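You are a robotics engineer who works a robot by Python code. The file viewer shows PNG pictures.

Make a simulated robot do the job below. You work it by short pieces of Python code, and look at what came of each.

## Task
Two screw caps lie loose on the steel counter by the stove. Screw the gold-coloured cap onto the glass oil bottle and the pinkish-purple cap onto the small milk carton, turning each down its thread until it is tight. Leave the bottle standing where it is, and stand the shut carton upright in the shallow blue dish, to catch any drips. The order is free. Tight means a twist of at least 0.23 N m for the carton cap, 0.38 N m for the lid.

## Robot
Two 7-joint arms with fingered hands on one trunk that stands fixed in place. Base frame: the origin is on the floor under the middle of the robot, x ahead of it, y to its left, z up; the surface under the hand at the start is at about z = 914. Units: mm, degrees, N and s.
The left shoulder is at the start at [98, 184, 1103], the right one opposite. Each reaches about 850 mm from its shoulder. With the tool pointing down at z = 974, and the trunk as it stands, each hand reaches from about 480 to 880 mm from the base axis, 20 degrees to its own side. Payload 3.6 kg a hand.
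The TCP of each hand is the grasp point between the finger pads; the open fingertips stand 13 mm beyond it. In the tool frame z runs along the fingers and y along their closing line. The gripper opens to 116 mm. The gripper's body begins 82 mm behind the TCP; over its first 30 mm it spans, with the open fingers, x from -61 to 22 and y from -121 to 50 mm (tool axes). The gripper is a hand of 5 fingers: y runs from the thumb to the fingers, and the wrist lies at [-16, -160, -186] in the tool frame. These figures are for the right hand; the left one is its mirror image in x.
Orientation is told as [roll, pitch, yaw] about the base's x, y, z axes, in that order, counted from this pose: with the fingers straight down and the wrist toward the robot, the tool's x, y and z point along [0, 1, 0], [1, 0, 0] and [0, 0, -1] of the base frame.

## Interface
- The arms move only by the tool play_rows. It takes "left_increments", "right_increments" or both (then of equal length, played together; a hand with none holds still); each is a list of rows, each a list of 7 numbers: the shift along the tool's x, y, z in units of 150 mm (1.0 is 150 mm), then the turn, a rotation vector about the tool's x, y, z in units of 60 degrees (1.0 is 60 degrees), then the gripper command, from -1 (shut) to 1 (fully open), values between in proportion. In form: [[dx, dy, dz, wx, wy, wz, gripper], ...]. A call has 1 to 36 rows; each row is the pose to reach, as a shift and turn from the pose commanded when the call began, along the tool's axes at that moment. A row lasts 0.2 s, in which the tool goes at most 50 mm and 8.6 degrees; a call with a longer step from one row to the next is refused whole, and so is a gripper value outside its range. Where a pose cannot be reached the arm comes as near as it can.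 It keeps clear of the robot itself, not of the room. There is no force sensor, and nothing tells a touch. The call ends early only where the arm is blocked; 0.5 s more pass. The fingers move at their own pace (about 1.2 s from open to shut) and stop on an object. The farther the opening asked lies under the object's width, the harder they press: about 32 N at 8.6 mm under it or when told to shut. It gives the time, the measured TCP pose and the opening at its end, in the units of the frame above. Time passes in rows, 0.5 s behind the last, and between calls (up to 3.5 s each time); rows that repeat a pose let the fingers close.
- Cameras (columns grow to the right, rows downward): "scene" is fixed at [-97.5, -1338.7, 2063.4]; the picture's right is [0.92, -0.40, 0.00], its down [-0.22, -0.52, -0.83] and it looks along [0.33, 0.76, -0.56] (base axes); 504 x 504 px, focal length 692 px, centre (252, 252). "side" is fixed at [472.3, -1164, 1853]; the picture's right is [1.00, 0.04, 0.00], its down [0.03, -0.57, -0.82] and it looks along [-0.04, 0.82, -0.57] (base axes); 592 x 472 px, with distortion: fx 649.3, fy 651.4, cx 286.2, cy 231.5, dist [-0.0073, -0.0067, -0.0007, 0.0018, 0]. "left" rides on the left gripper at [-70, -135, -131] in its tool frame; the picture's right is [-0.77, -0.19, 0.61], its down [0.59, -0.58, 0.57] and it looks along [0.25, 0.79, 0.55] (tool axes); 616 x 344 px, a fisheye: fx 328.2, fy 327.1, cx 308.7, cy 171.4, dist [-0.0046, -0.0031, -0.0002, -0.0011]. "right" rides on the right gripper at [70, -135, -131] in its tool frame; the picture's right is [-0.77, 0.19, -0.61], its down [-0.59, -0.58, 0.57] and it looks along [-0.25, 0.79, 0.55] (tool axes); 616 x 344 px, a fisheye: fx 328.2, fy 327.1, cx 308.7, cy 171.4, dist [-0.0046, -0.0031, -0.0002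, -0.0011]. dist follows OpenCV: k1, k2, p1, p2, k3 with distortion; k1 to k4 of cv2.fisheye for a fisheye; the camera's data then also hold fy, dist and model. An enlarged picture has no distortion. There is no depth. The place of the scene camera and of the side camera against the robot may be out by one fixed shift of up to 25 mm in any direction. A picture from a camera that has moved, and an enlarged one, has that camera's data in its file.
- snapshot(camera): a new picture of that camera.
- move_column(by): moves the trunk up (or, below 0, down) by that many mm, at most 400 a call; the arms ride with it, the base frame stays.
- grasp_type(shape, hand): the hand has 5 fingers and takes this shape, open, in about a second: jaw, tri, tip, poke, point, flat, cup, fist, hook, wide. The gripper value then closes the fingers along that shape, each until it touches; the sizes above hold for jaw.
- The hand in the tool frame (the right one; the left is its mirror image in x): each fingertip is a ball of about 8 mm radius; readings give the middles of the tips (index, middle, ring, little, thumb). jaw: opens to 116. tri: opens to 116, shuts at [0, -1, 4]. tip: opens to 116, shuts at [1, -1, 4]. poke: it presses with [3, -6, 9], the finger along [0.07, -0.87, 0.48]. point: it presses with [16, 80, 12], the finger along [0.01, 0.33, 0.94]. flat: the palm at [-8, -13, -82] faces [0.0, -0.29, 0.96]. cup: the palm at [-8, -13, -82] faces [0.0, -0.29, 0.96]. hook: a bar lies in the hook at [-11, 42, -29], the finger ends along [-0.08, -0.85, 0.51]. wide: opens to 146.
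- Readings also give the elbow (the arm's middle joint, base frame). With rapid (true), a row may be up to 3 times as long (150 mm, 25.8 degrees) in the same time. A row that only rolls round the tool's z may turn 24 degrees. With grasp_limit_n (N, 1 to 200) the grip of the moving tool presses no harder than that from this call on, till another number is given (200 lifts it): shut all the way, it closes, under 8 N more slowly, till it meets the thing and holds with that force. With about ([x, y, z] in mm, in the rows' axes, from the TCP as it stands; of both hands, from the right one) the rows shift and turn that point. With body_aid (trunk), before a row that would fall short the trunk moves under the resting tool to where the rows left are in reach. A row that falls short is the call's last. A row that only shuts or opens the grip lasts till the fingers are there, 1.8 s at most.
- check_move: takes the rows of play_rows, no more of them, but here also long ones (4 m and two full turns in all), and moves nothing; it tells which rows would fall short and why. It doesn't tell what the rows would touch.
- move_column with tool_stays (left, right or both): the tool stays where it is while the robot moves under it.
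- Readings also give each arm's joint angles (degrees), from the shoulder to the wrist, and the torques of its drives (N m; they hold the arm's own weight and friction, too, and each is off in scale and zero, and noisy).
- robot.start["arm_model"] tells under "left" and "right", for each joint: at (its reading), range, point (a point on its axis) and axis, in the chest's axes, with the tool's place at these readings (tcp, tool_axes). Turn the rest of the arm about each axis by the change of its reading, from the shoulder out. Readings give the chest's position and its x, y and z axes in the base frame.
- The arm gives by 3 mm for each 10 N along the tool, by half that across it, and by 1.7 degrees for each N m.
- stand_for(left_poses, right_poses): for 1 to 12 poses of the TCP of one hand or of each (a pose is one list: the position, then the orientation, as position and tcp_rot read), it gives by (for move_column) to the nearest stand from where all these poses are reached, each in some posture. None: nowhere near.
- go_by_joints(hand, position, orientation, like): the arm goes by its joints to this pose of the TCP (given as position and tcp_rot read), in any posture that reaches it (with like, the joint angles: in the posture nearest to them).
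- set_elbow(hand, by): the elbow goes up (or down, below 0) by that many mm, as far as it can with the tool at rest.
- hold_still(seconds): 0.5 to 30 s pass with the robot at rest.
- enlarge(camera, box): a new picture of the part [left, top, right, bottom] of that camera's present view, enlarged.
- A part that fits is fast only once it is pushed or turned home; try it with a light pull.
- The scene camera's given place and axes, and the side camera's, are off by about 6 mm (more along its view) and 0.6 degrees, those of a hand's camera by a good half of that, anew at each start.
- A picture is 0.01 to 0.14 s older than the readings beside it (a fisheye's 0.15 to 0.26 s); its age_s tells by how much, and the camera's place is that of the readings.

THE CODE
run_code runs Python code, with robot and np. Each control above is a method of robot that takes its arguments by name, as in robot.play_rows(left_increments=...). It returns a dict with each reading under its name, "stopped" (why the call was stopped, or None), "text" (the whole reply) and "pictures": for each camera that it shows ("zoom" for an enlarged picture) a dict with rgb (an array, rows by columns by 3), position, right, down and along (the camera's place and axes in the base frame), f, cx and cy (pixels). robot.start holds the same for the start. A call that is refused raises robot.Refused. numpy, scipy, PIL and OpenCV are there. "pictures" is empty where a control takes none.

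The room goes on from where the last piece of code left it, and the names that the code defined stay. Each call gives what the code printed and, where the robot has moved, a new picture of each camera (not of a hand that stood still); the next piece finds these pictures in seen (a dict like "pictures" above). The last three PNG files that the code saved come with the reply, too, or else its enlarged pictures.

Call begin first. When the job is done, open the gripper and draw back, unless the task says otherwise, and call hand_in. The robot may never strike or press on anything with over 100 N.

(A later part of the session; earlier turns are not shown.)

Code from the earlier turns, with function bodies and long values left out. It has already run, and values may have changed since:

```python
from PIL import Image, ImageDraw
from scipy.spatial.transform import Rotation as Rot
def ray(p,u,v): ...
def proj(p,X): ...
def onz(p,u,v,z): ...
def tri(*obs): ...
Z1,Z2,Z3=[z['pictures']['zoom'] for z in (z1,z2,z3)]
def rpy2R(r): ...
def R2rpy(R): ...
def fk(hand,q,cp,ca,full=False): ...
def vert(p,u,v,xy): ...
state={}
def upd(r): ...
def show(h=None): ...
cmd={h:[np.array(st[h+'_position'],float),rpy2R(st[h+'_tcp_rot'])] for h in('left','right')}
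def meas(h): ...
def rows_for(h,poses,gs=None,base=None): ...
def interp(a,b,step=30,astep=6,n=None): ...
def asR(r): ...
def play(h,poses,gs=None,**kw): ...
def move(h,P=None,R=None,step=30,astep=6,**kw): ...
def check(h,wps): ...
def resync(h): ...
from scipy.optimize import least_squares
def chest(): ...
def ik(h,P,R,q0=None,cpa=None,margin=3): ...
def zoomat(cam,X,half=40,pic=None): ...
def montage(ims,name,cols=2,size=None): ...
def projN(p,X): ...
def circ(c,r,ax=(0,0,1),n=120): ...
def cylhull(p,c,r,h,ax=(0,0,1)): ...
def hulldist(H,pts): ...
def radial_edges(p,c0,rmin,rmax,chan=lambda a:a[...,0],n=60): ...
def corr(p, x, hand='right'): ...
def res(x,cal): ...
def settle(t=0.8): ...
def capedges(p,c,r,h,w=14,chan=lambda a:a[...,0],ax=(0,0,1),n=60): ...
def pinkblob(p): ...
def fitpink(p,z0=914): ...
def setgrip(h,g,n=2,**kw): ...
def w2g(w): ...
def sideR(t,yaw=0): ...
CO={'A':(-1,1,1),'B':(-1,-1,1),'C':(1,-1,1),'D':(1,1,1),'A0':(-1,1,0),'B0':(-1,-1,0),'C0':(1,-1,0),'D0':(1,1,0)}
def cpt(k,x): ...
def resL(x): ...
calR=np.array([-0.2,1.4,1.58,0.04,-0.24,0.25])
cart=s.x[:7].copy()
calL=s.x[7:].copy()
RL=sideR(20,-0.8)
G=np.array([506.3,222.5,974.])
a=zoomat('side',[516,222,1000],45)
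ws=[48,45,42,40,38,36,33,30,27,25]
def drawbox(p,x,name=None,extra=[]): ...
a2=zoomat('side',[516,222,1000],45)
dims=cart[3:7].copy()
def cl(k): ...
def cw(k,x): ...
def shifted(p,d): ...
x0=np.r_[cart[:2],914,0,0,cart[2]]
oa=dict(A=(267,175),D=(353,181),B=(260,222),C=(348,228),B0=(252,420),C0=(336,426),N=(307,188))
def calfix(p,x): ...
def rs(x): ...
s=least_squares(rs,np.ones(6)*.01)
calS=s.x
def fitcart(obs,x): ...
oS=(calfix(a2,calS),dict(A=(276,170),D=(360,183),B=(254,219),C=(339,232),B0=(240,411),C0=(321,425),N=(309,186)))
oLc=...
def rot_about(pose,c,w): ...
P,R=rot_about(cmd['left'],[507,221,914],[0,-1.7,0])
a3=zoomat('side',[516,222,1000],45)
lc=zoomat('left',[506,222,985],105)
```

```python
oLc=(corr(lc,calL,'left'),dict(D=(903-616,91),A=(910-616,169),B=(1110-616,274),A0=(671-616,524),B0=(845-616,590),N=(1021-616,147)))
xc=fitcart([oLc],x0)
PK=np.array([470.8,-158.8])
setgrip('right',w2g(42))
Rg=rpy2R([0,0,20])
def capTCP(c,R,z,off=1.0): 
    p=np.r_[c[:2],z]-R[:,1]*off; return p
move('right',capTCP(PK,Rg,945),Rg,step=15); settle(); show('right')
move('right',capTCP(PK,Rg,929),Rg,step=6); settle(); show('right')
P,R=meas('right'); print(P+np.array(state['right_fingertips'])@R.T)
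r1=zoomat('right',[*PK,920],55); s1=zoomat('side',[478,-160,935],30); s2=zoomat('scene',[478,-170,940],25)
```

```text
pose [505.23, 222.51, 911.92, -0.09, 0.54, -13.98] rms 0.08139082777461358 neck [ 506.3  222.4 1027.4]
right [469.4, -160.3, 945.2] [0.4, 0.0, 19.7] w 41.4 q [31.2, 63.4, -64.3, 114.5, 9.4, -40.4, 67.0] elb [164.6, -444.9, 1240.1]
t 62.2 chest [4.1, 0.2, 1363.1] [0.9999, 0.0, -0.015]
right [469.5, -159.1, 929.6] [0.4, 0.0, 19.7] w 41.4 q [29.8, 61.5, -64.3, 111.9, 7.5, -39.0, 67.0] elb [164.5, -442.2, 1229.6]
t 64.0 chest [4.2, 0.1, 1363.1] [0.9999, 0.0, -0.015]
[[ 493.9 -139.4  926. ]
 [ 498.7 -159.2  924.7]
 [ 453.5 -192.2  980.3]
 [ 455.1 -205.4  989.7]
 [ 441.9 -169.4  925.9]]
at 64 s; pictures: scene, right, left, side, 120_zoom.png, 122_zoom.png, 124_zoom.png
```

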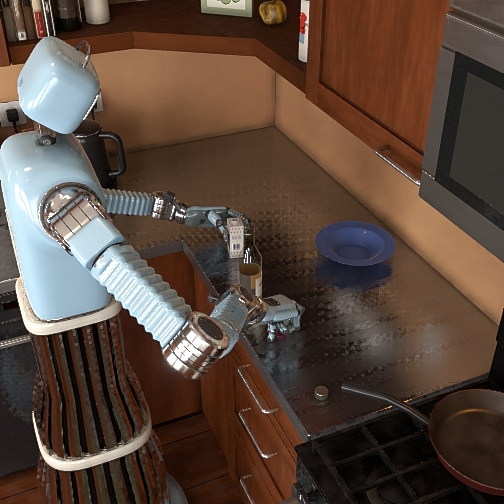

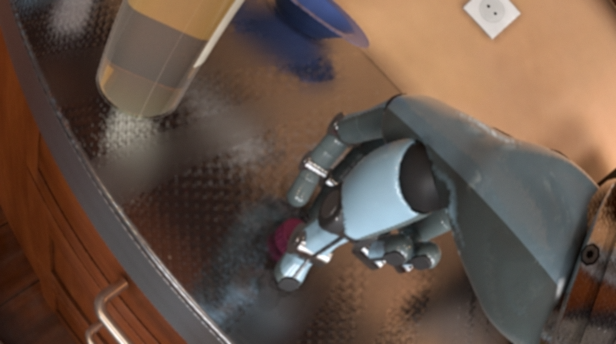

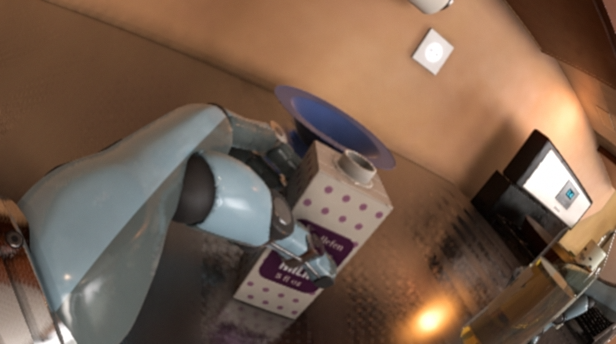

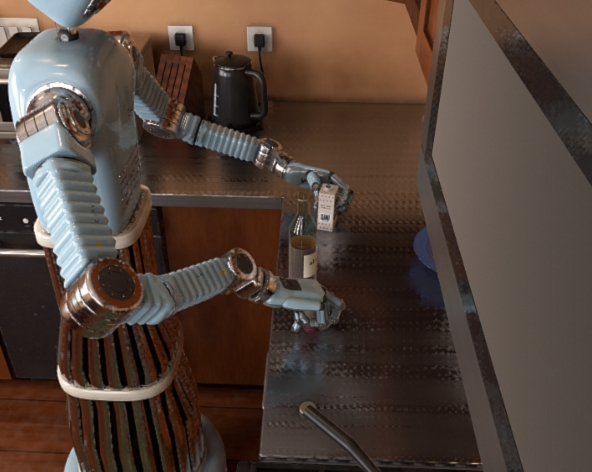

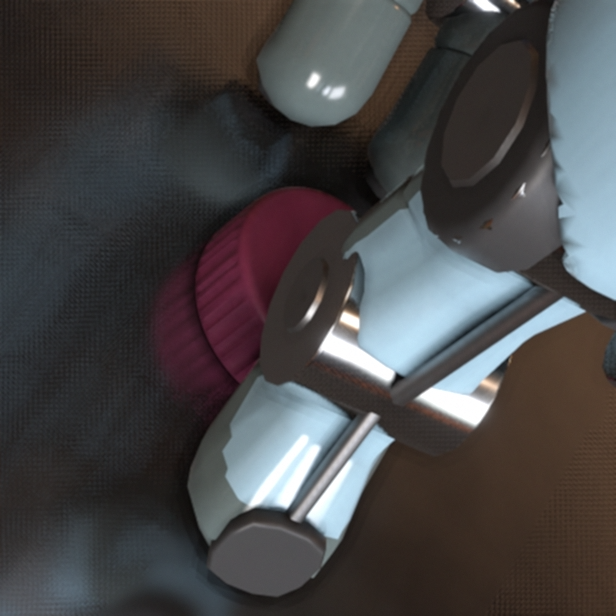

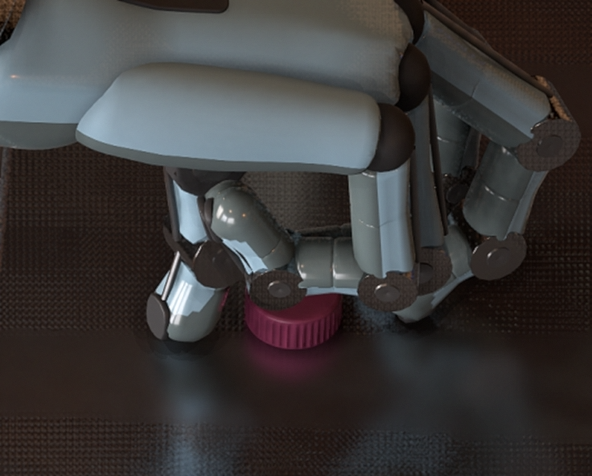

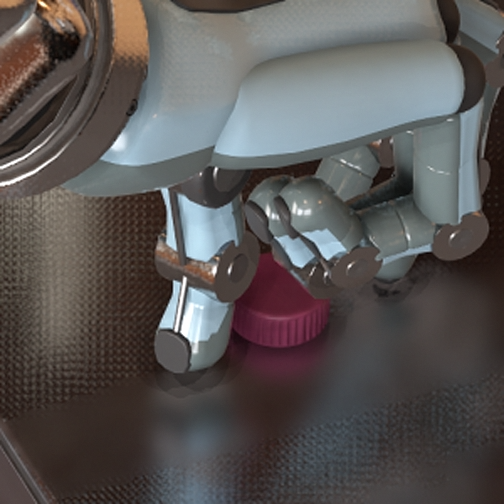

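```python
move('right',capTCP(PK,Rg,925.8),Rg,step=3); settle(0.5); show('right')
ws=[36,32,29,26,24,22,20,18,16]
play('right',[tuple(cmd['right'])]*len(ws),[w2g(w) for w in ws],grasp_limit_n=12)
setgrip('right',-1,3); settle(0.5); show('right'); print(state['right_fingertips'])
s0=zoomat('side',[478,-160,935],30)
move('right',cmd['right'][0]+[0,0,25],step=6); settle(); show('right'); print(state['right_fingertips'])
r1=zoomat('right',[*PK,945],55); s1=zoomat('side',[478,-160,960],30); s2=zoomat('scene',[478,-170,965],25)
montage([s0['rgb'],r1['rgb'],s1['rgb'],s2['rgb']],'m.png')
```

```text
right [470.7, -160.6, 926.9] [0.4, -0.1, 19.7] w 41.4 q [29.4, 61.3, -64.2, 111.5, 7.0, -38.6, 67.1] elb [162.2, -442.7, 1225.7]
t 65.1 chest [3.9, 0.2, 1363.1] [0.9999, -0.0001, -0.0148]
right [469.5, -160.2, 927.8] [0.4, 0.1, 19.7] w 14.2 q [29.7, 61.5, -64.3, 111.6, 7.5, -38.8, 67.0] elb [161.9, -443.2, 1229.3]
t 68.9 chest [4.8, -0.8, 1363.0] [0.9999, -0.0001, -0.0146]
[[9.5, 15.5, 4.9], [-9.7, 16.5, 4.7], [-25.8, -25.7, -64.1], [-37.9, -26.8, -71.0], [0.4, -16.6, 4.0]]
right [468.8, -159.9, 950.0] [0.4, 0.1, 19.7] w 14.2 q [32.4, 64.4, -65.1, 115.7, 9.9, -40.9, 67.8] elb [166.4, -450.1, 1243.8]
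t 71.1 chest [4.5, 0.3, 1360.6] [0.9999, -0.0001, -0.0153]
[[9.5, 15.5, 4.9], [-9.7, 16.5, 4.7], [-25.8, -25.7, -64.1], [-37.9, -26.8, -71.0], [0.4, -16.6, 4.0]]
at 71 s; pictures: scene, right, left, side, m.png
```

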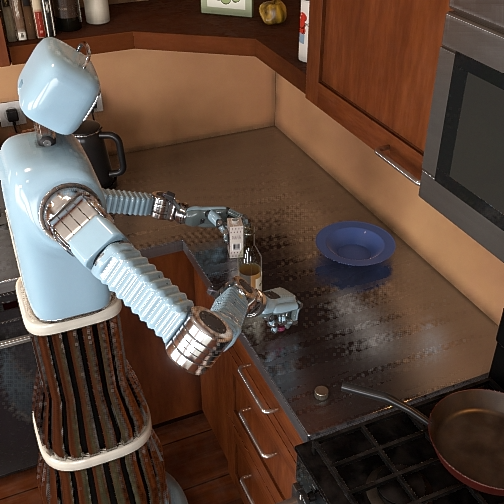

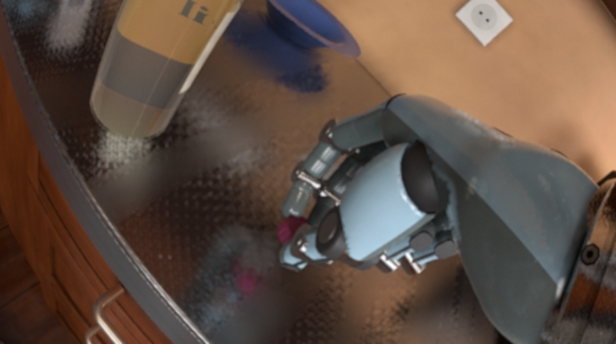

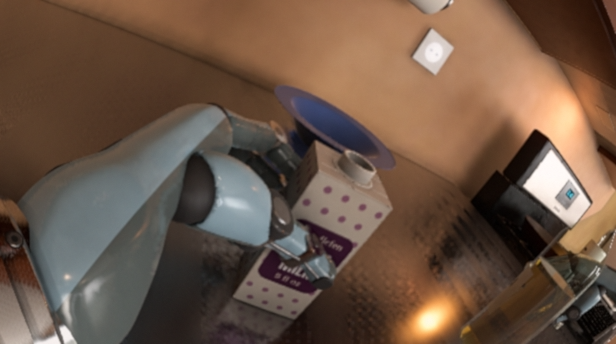

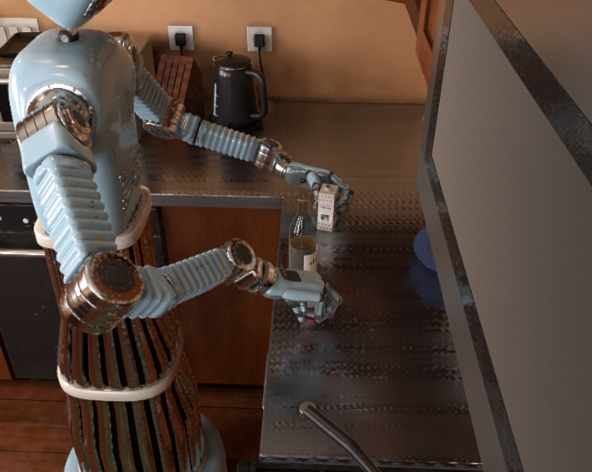

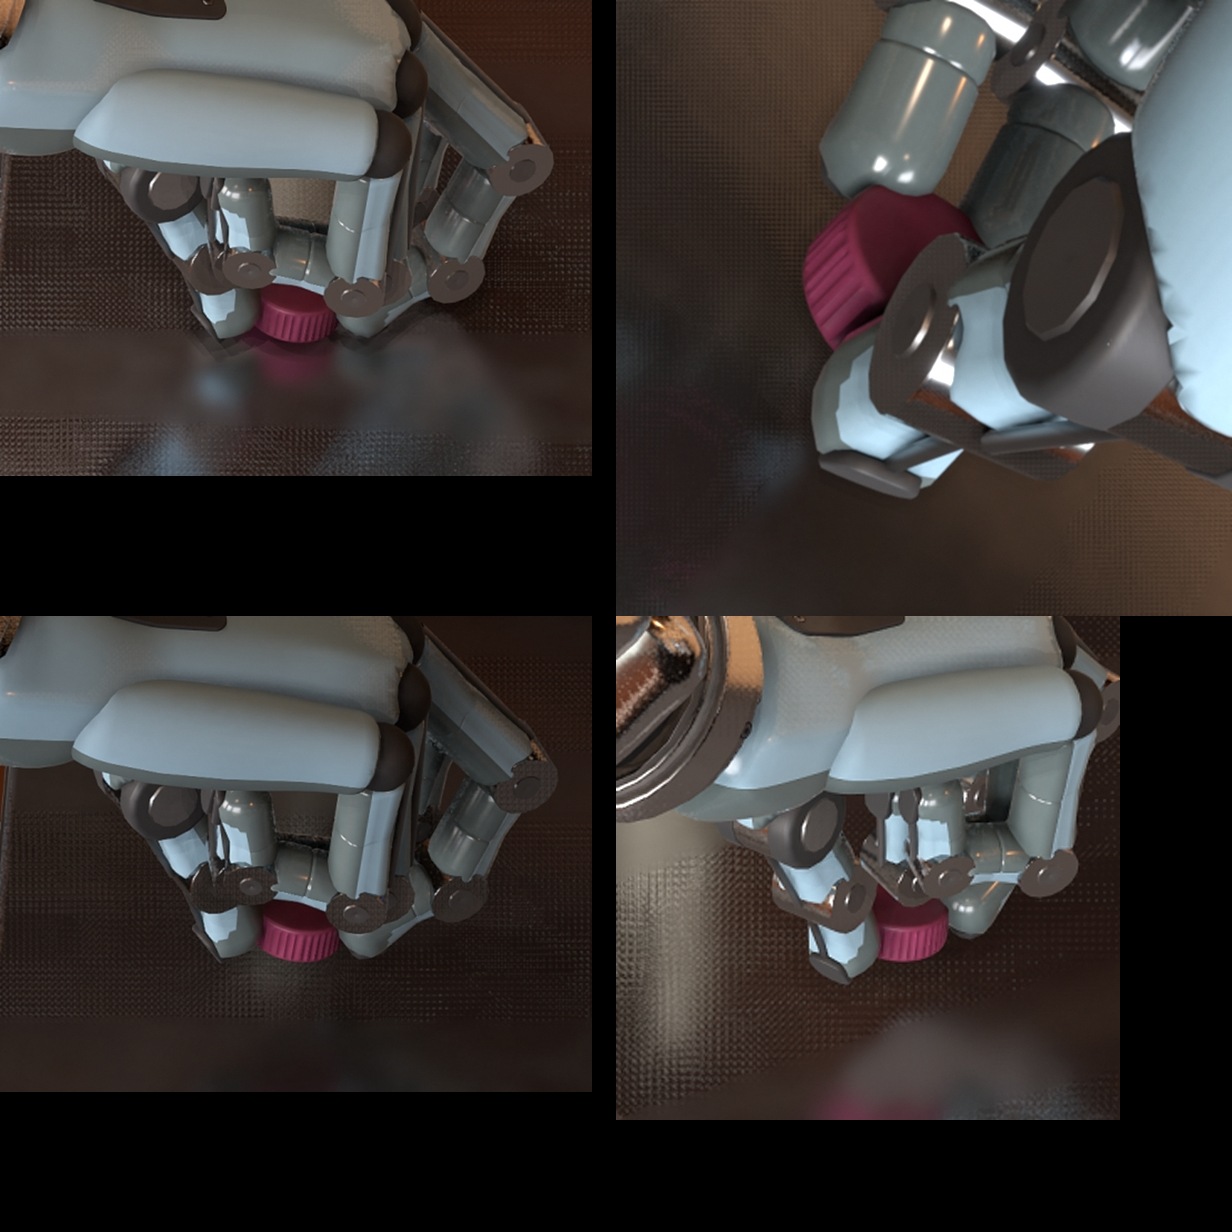

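```python
print(check('right',[([470,-165,1215],[0,0,20]),([506,222,1215],[0,0,60]),([506,222,1080],[0,0,70])]))
move('right',[470,-165,1215],[0,0,20],step=25); settle(); bv=[zoomat('right',[452,-10,1135],40)]; show('right')
move('right',[490,30,1225],[0,0,40],step=25); show('right')
move('right',[506,222,1215],[0,0,60],step=25); show('right')
```

```text
every row is in reach
right fingertips at the last pose, as now bent (base frame): [[502.0, 240.0, 1076.0], [521.0, 234.0, 1076.0], [521.0, 189.0, 1145.0], [532.0, 183.0, 1152.0], [500.0, 205.0, 1077.0]]
right [469.3, -165.1, 1213.9] [0.3, -0.2, 20.2] w 14.3 q [61.7, 87.6, -54.4, 134.2, 59.5, -53.6, 55.1] elb [162.4, -475.6, 1412.0]
t 74.7 chest [5.0, 0.2, 1363.9] [0.9999, 0.0, -0.0149]
right [489.9, 28.9, 1225.7] [0.1, 0.2, 40.1] w 14.2 q [77.1, 54.8, -61.3, 120.1, 59.7, -60.7, 48.3] elb [306.1, -361.5, 1380.1]
t 76.9 chest [5.1, 0.0, 1363.5] [0.9999, 0.0, -0.015]
right [504.5, 221.9, 1215.0] [-0.1, 0.3, 60.0] w 14.2 q [85.6, 24.0, -65.5, 87.5, 68.4, -52.0, 24.7] elb [357.8, -200.5, 1371.5]
t 79.0 chest [4.2, 1.1, 1366.4] [0.9999, 0.0, -0.0143]
at 79 s; pictures: scene, right, side, 146_zoom.png
```

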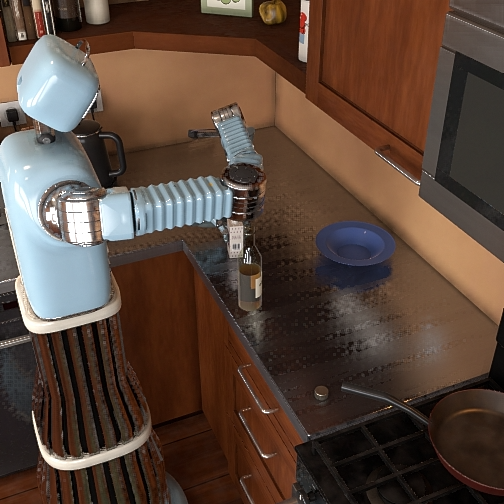

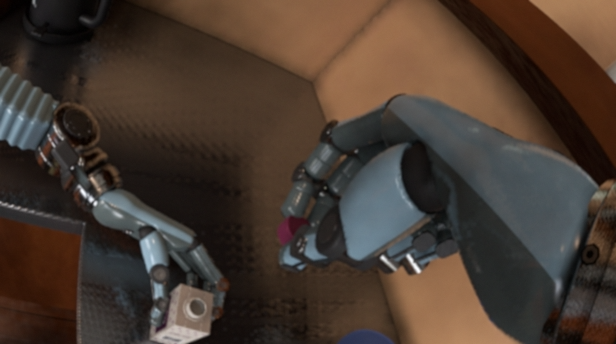

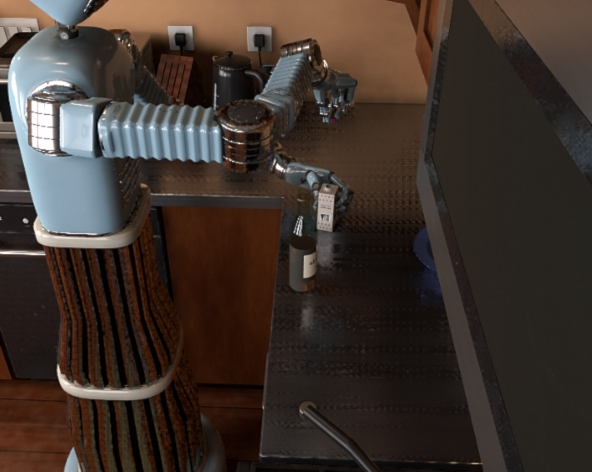

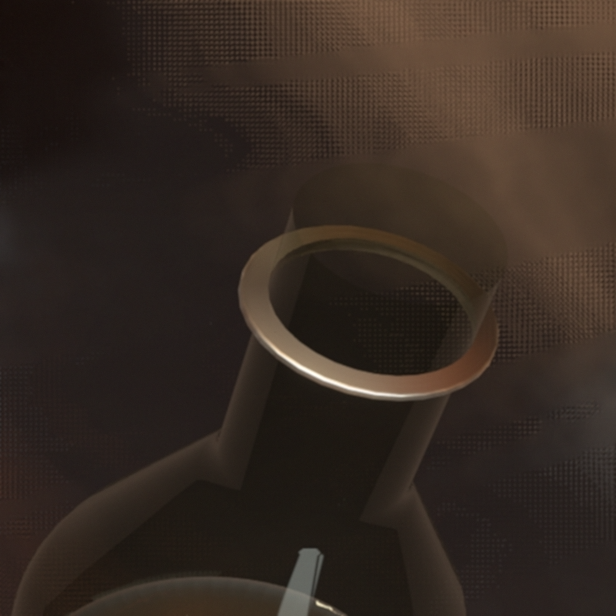

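```python
move('right',[506,222,1110],[0,0,70],step=20); settle(); show('right'); rc0=zoomat('right',[506,222,1020],50)
move('right',[506,222,1068],[0,0,70],step=12); settle(); show()
rc1=zoomat('right',[506,222,1035],60); lc=zoomat('left',[506,222,1040],55)
montage([rc0['rgb'],rc1['rgb']],'m.png'); Image.fromarray(lc['rgb']).resize((1232,1232),Image.BICUBIC).save('l.png')
```

```text
right [504.7, 222.0, 1111.2] [0.1, 0.0, 69.8] w 14.2 q [76.6, 21.0, -70.5, 80.0, 74.7, -40.8, 3.8] elb [350.9, -199.1, 1309.5]
t 81.3 chest [6.0, 0.3, 1361.9] [0.9999, 0.0, -0.0152]
left [503.2, 222.5, 973.3] [-70.1, -1.9, -0.9] w 36.8 q [5.2, 41.7, -15.4, 73.6, 138.0, -38.4, -30.9] elb [77.9, 394.3, 1125.1]
right [505.7, 220.5, 1069.6] [0.1, 0.0, 69.8] w 14.2 q [72.8, 19.1, -72.1, 77.2, 72.6, -37.7, 1.6] elb [344.8, -197.7, 1284.5]
t 83.4 chest [6.0, 0.4, 1361.9] [0.9999, 0.0, -0.0152]
at 83 s; pictures: scene, right, side, m.png, l.png
```

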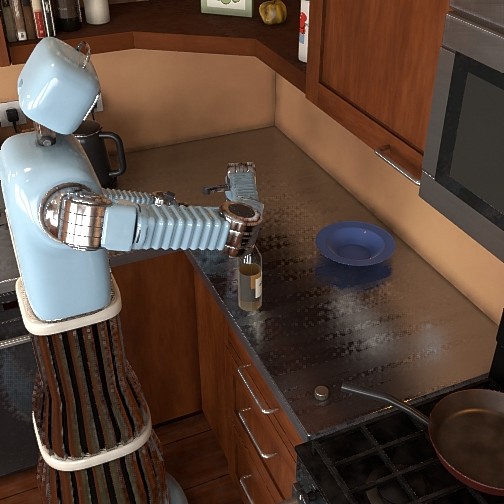

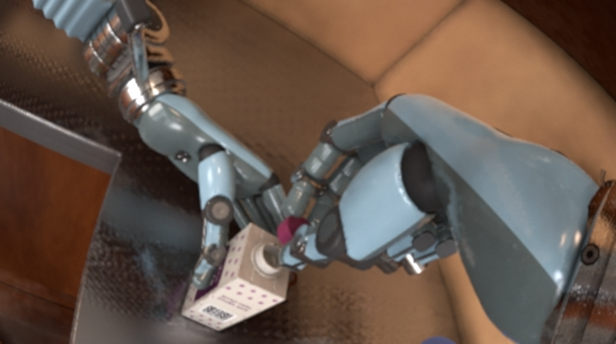

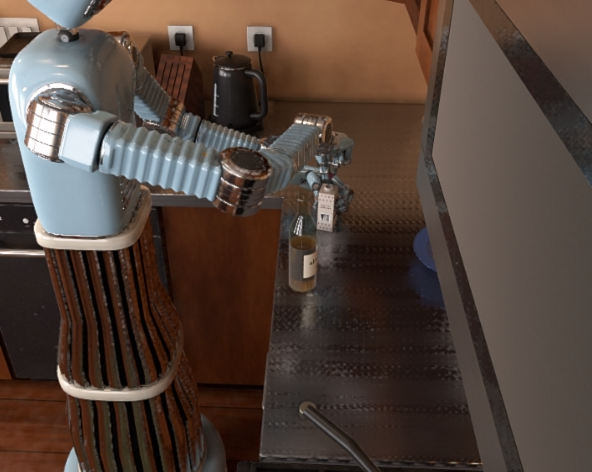

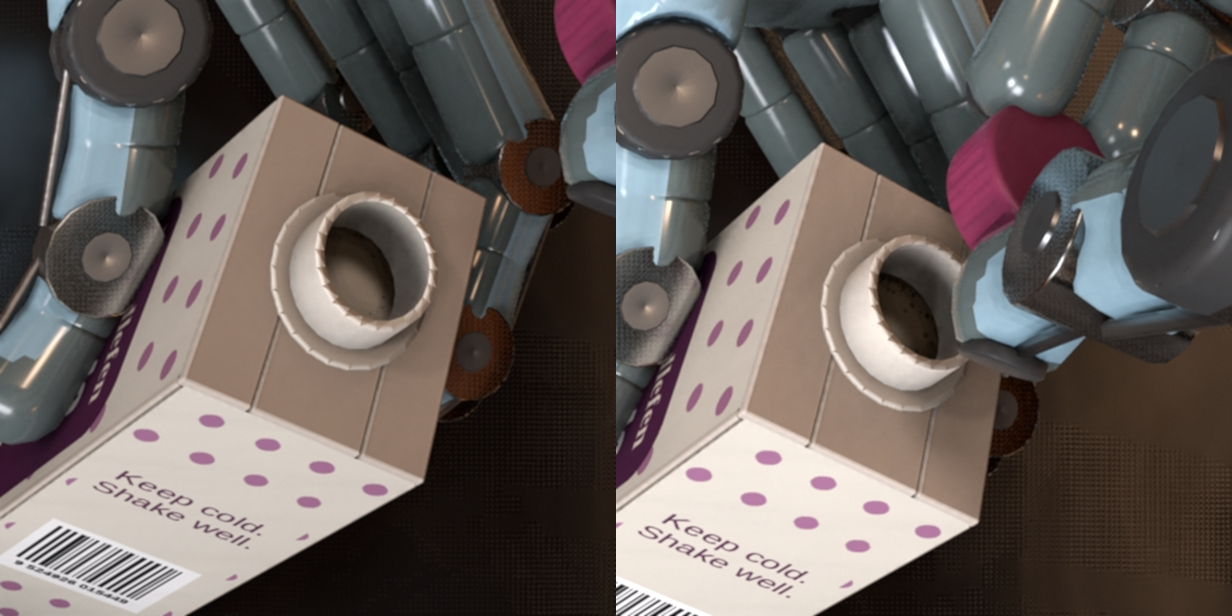

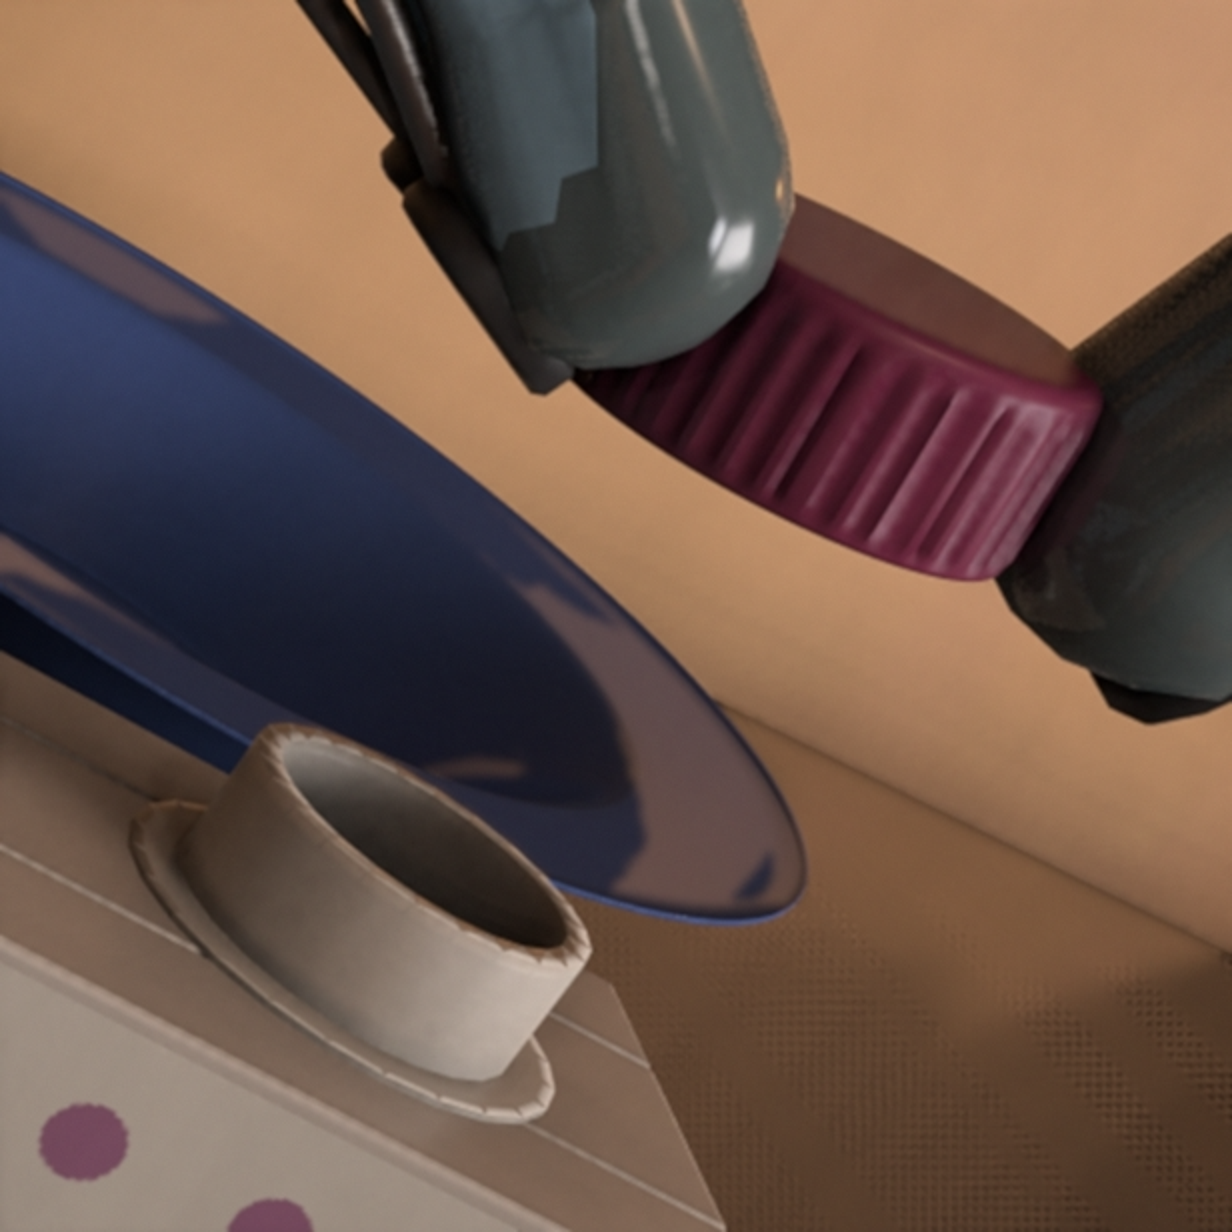

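```python
qL=corr(lc,calL,'left'); qR=corr(rc1,calR,'right'); qR0=corr(rc0,calR,'right')
def circdist(p,c,r,ax,pts):
    U=projN(p,circ(c,r,ax,240)); A=U;B=np.roll(U,-1,0); d=B-A
    w=pts[:,None,:]-A[None]; t=np.clip((w*d).sum(2)/(d*d).sum(1),0,1); D=np.linalg.norm(w-t[...,None]*d,axis=2)
    k=D.argmin(1); i=np.arange(len(pts)); sg=np.sign(w[i,k,0]*d[k,1]-w[i,k,1]*d[k,0]); return D[i,k]*sg
def mm(p,X): return np.linalg.norm(np.array(X)-p['position'])/p['f']
oR=dict(A=(822-616,143),B=(741-616,416),C=(978-616,523))
oR0=dict(A=(281,95),B=(182,382),C=(423,482),D=(484,199),N=(378,259))
xr=fitcart([(qR0,oR0)],xc)
# neck rim in the left picture
rimL=np.array([(268,730),(300,725),(360,745),(430,781),(500,832),(560,890),(591,940),(580,962),(545,966)])/2
flL=np.array([(132,830),(150,885),(200,950),(300,1028),(400,1087),(490,1120),(540,1112),(553,1085)])/2
rimR=np.array([(870,268),(880,248),(905,237),(935,243),(868,300),(880,335),(905,360),(935,370)])-[616,0]
flR=np.array([(832,265),(822,300),(830,350),(860,392),(900,410),(940,404)])-[616,0]
def fn(x):
    c=x[:3]; return np.r_[circdist(qL,c,x[3],(0,0,1),rimL)*mm(qL,c),circdist(qR,c,x[3],(0,0,1),rimR)*mm(qR,c),circdist(qL,c-[0,0,x[5]],x[4],(0,0,1),flL)*mm(qL,c),circdist(qR,c-[0,0,x[5]],x[4],(0,0,1),flR)*mm(qR,c)]
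s=least_squares(fn,[506,222,1029,10.7,14,7]); print('neck',np.round(s.x,2).tolist(),s.fun.std()); neck=s.x.copy()
capL=np.array([(580,380),(640,428),(700,467),(770,508),(850,549),(920,574),(970,581),(995,576),(1040,515),(1085,440),(1101,400),(800,195),(880,232),(960,276),(1030,323),(1075,360)])/2
capR=np.array([(1014,106),(1050,112),(1080,124),(1096,145),(985,122),(960,148),(947,180),(952,215),(970,248)])-[616.,0]
def fc(x):
    ax=(x[3],x[4],1); c=x[:3]
    return np.r_[hulldist(cylhull(qL,c,x[5],x[6],ax),capL)*mm(qL,c),hulldist(cylhull(qR,c,x[5],x[6],ax),capR)*mm(qR,c),(x[5]-12.7)*1,(x[6]-10)*.3]
s=least_squares(fc,[506,222,1057,.01,.01,12.7,10],x_scale=[1,1,1,.05,.05,1,1]); print('cap',np.round(s.x,3).tolist(),s.fun); cap=s.x.copy()
P,R=meas('right'); print('cap bottom in tool',R.T@(cap[:3]-P))
def over(p,cyls=[],circs=[],scale=1):
    im=Image.fromarray(p['rgb']); im=im.resize((im.width*scale,im.height*scale),Image.BICUBIC); d=ImageDraw.Draw(im)
    for c,r,h,ax in cyls:
        ax=np.array(ax)/np.linalg.norm(ax)
        for k in(0,h): d.polygon([tuple(u*scale) for u in projN(p,circ(np.array(c)+ax*k,r,ax))],outline='cyan')
    for c,r in circs: d.polygon([tuple(u*scale) for u in projN(p,circ(c,r))],outline='yellow')
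    return im
montage([over(q,[(cap[:3],cap[5],cap[6],(cap[3],cap[4],1))],[(neck[:3],neck[3])]) for q in(qL,qR)],'m.png')
```

```text
pose [505.62, 224.23, 912.6, 0.53, 2.08, -12.61] rms 0.27802616416569265 neck [ 509.5  222.3 1028. ]
neck [507.59, 222.27, 1027.81, 9.96, 12.96, 8.08] 0.8999440035534019
cap [507.271, 221.08, 1054.437, 0.016, 0.101, 13.992, 9.495] [-0.1  0.2  0.3  0.5  0.7  0.7  0.6  0.7  0.8  0.6  0.3 -0.5 -0.2 -0.1
 -0.1 -0.   0.5  0.3  0.6 -0.3  0.5  0.3 -0.9 -1.6 -2.2  1.3 -0.2]
cap bottom in tool [-1.3  1.1 15.2]
at 83 s; pictures: m.png
```

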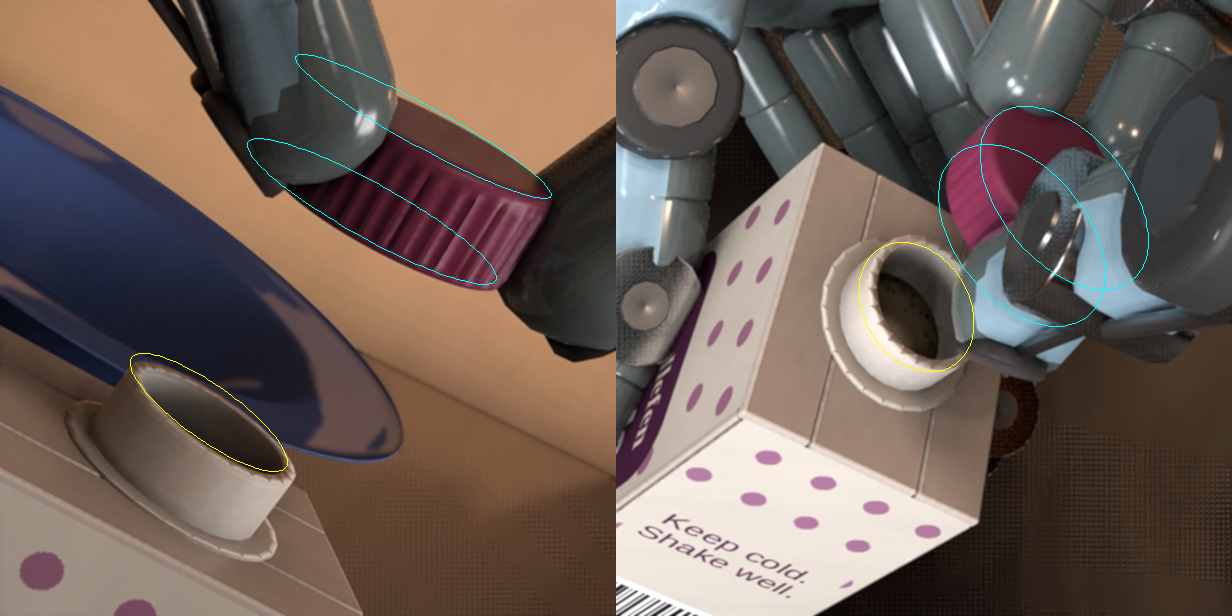

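```python
def fj(x):
    n=x[:3]; r,rf,dz=x[3:6]; c=x[6:9]; ax=(x[9],x[10],1); rc,hc=x[11:13]; qR2=shifted(qR,x[13:16]); an=np.array([x[16],x[17],1])
    return np.r_[circdist(qL,n,r,an,rimL)*mm(qL,n),circdist(qR2,n,r,an,rimR)*mm(qR,n),circdist(qL,n-an*dz,rf,an,flL)*mm(qL,n),circdist(qR2,n-an*dz,rf,an,flR)*mm(qR,n),
      hulldist(cylhull(qL,c,rc,hc,ax),capL)*mm(qL,c),hulldist(cylhull(qR2,c,rc,hc,ax),capR)*mm(qR,c),(rc-12.7)*.5,(hc-10)*.1,x[13:16]*.05,(n[0]-506.5)*.1,x[16:18]*5]
s=least_squares(fj,[506,222,1029,10.7,14,7,506,222,1056,.01,.01,12.7,10,.1,.1,.1,.001,.001]); x=s.x
print('neck',np.round(x[:6],2).tolist(),'cap',np.round(x[6:13],3).tolist(),'shift',x[13:16],'necktilt',np.degrees(x[16:]),'rms',s.fun.std())
neck=x[:6].copy(); cap=x[6:13].copy()
montage([over(q,[(cap[:3],cap[5],cap[6],(cap[3],cap[4],1))],[(neck[:3],neck[3])]) for q in(qL,shifted(qR,x[13:16]))],'m.png')
```

```text
neck [506.69, 221.7, 1027.23, 10.4, 13.28, 7.83] cap [503.892, 221.08, 1054.868, -0.011, 0.134, 12.478, 9.016] shift [-2.2 -1.2 -1.1] necktilt [0.7 0.4] rms 0.12083864303418018
at 83 s; pictures: m.png
```

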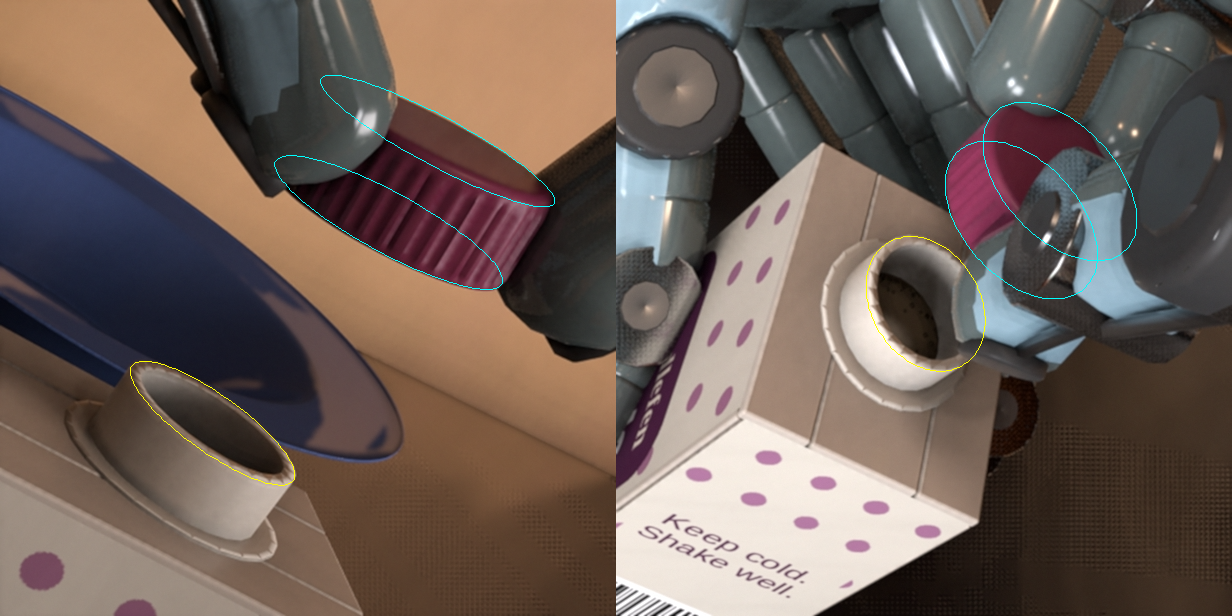

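```python
def level_w(ax,to=(0,0,1)):
    a=np.array(ax,float)/np.linalg.norm(ax); b=np.array(to,float)/np.linalg.norm(to); w=np.cross(a,b); return np.degrees(w)
w=level_w((cap[3],cap[4],1),(0.006,0.004,1)); print(w)
P,R=rot_about(cmd['right'],cap[:3],w)
P=P+(neck[:3]+[0,0,4]-cap[:3])
print(P,R2rpy(R)); q,e,pts=ik('right',P,R); print(q,e,pts[3],pts[5])
move('right',P+[0,0,12],R,step=5,astep=2); move('right',P,R,step=4); settle(); show('right')
rc1=zoomat('right',[506,222,1030],45); lc=zoomat('left',[506,222,1029],42)
qL=corr(lc,calL,'left'); qR=shifted(corr(rc1,calR,'right'),x[13:16])
cy=[(neck[:3]+[0,0,4],cap[5],cap[6],(0,0,1))]
over(qL,cy,[(neck[:3],neck[3])],2).save('l.png'); over(qR,cy,[(neck[:3],neck[3])],2).save('r.png')
```

```text
[ 7.4  1.  -0. ]
[ 509.   220.9 1044.3] [ 3.5 -6.6 69.8]
[ 66.   19.1 -70.2  74.5  78.4 -30.   -8.9] 0.0013885833963180544 [ 332.  -207.6 1250.4] [ 472.5   42.2 1209.7]
right [508.0, 221.8, 1044.6] [3.3, -6.8, 69.7] w 14.2 q [66.0, 19.3, -70.3, 74.7, 77.9, -29.8, -8.5] elb [331.5, -208.1, 1252.0]
t 86.6 chest [5.9, 0.3, 1361.9] [0.9999, 0.0001, -0.0151]
at 87 s; pictures: scene, right, left, side, l.png, r.png
```

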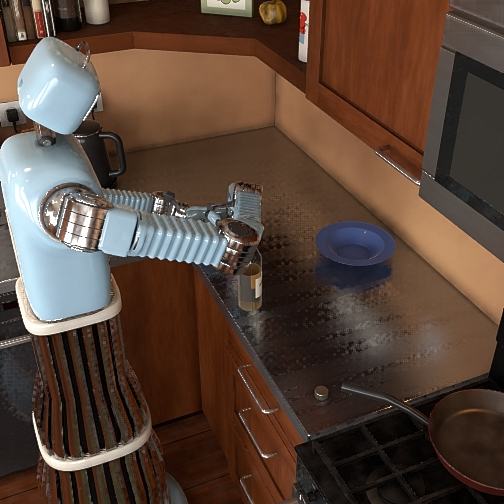

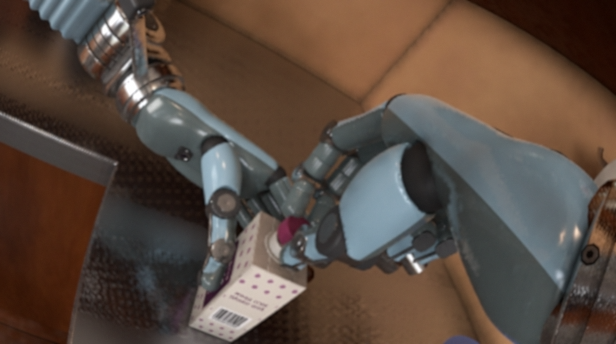

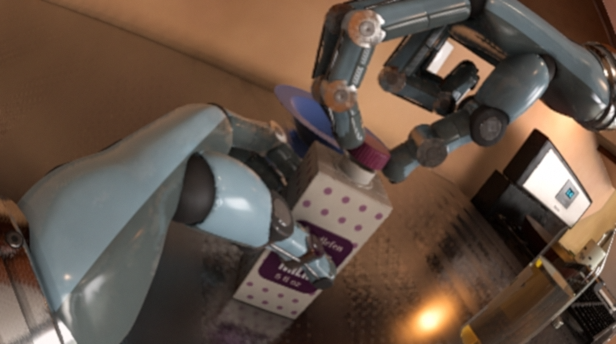

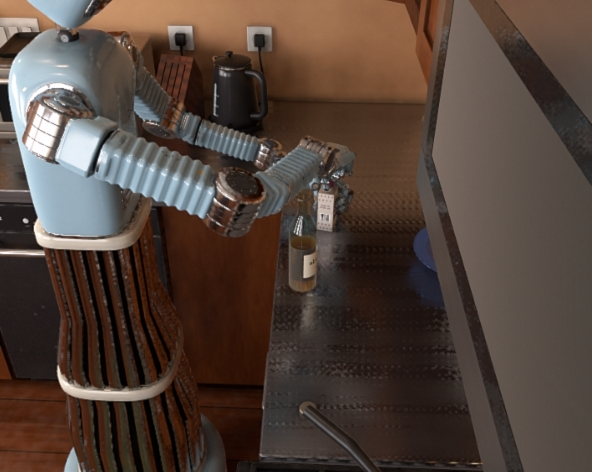

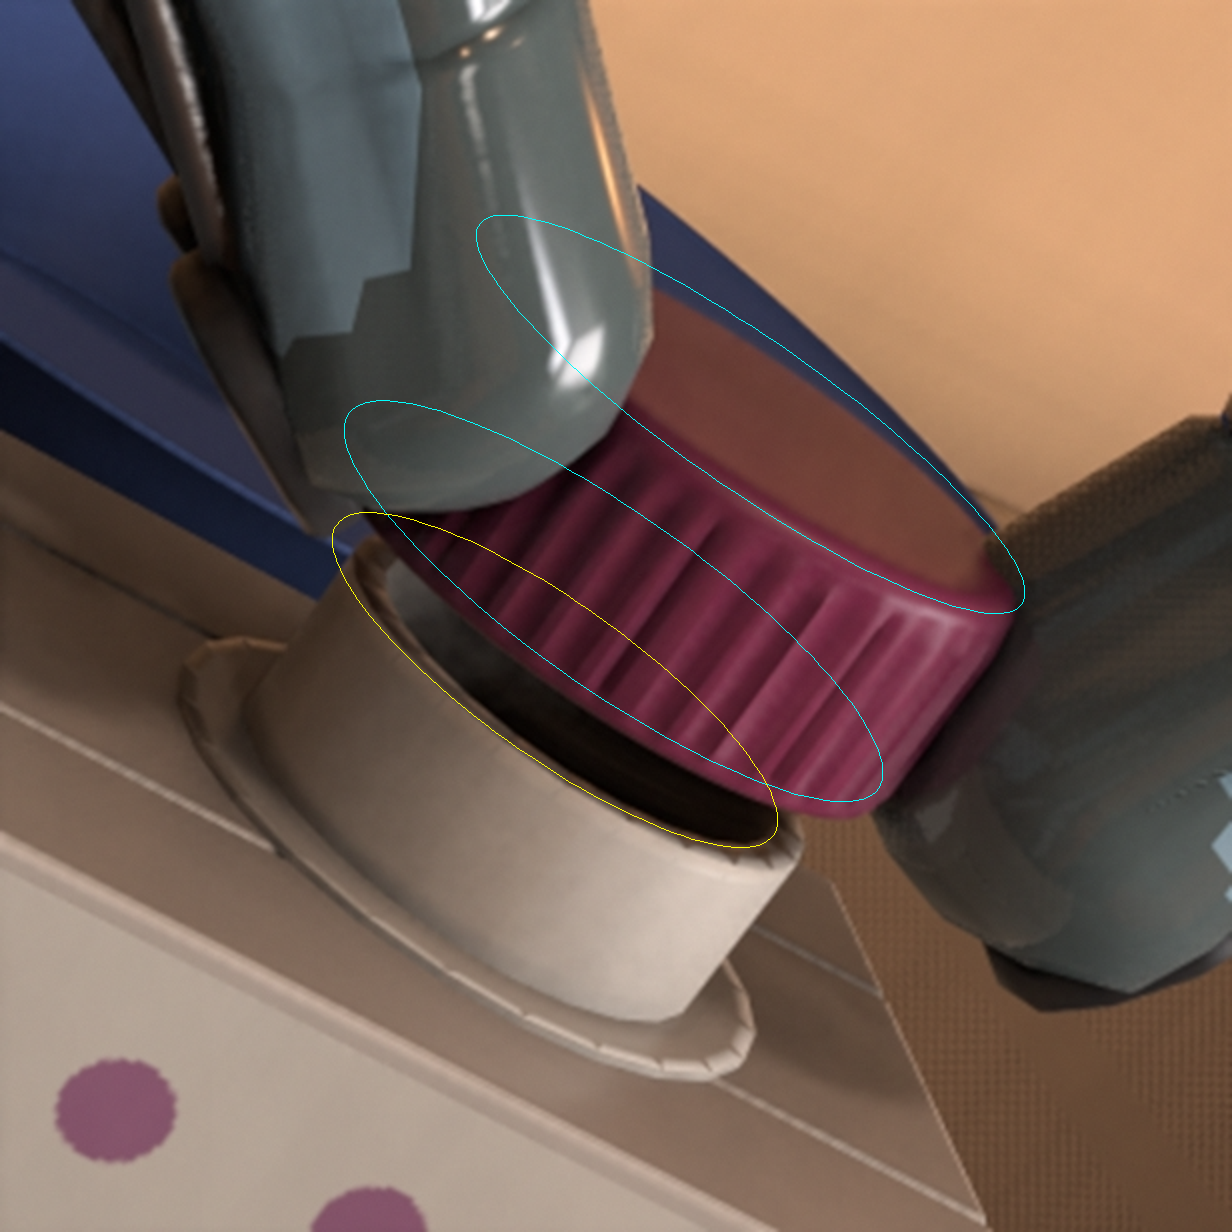

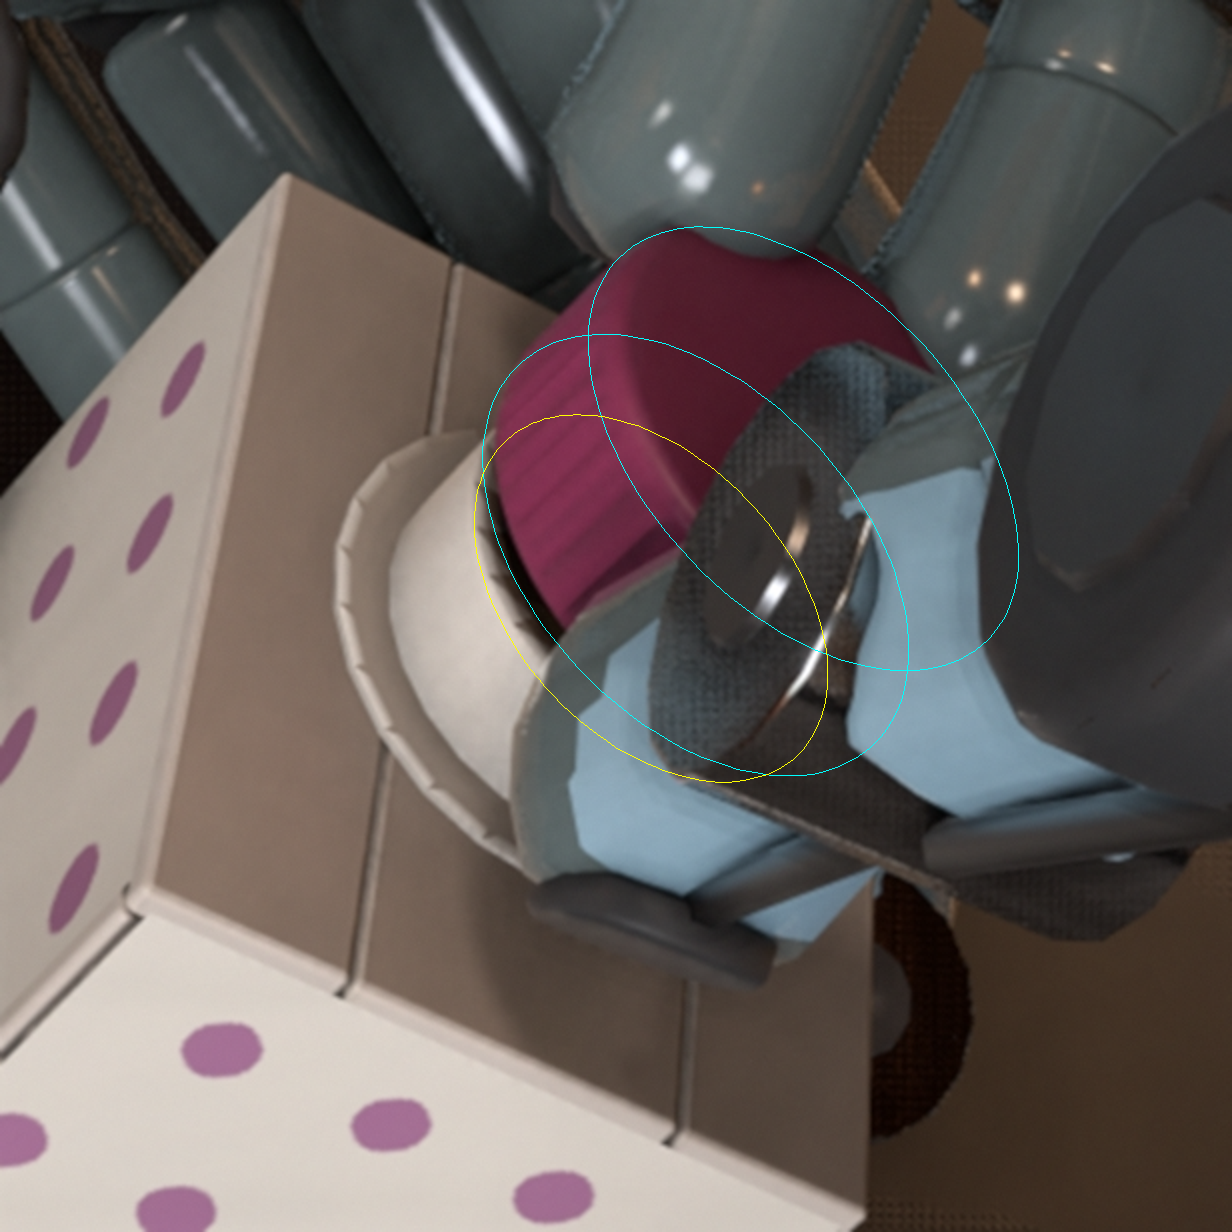

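```python
flL=np.array([(215,640),(185,665),(178,700),(195,760),(270,850),(370,930),(450,985),(530,1028),(600,1058),(680,1079),(730,1070),(753,1035),(745,995)])/2
rimL=np.array([(372,537),(795,820),(802,850),(785,868),(740,870)])/2
capL=np.array([(370,518),(420,575),(480,632),(560,692),(650,750),(740,797),(810,818),(855,815),(900,772),(960,695),(1012,630),(660,290),(750,345),(850,418),(930,487),(985,545)])/2
flR=np.array([(470,431),(430,434),(388,457),(348,503),(334,570),(340,650),(375,735),(425,805),(480,850)])/2
rimR=np.array([(478,460),(474,510),(490,580),(525,650)])/2
capR=np.array([(690,230),(640,245),(600,272),(540,330),(505,385),(494,440),(500,500),(525,570),(555,622),(830,252),(880,295),(925,360)])/2
x1=x.copy(); xi=x.copy(); xi[6:11]=[506.7,221.7,1031,0.001,0.001]; xi[13:16]=.1
s=least_squares(lambda x:np.r_[fj(x),(x[3:6]-x1[3:6])*.7],xi); x=s.x
print('neck',np.round(x[:6],2).tolist(),'cap',np.round(x[6:13],3).tolist(),'shift',x[13:16],'necktilt',np.degrees(x[16:]),'rms',s.fun.std())
neck=x[:6].copy(); cap=x[6:13].copy()
montage([over(q,[(cap[:3],cap[5],cap[6],(cap[3],cap[4],1))],[(neck[:3],neck[3])]) for q in(qL,shifted(qR,x[13:16]))],'m.png')
```

```text
neck [505.25, 221.29, 1027.22, 10.45, 13.58, 7.78] cap [506.084, 221.683, 1030.626, 0.003, 0.003, 12.346, 9.19] shift [-1.  -0.8 -0.6] necktilt [0.7 0.1] rms 0.14918808602807274
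at 87 s; pictures: m.png
```

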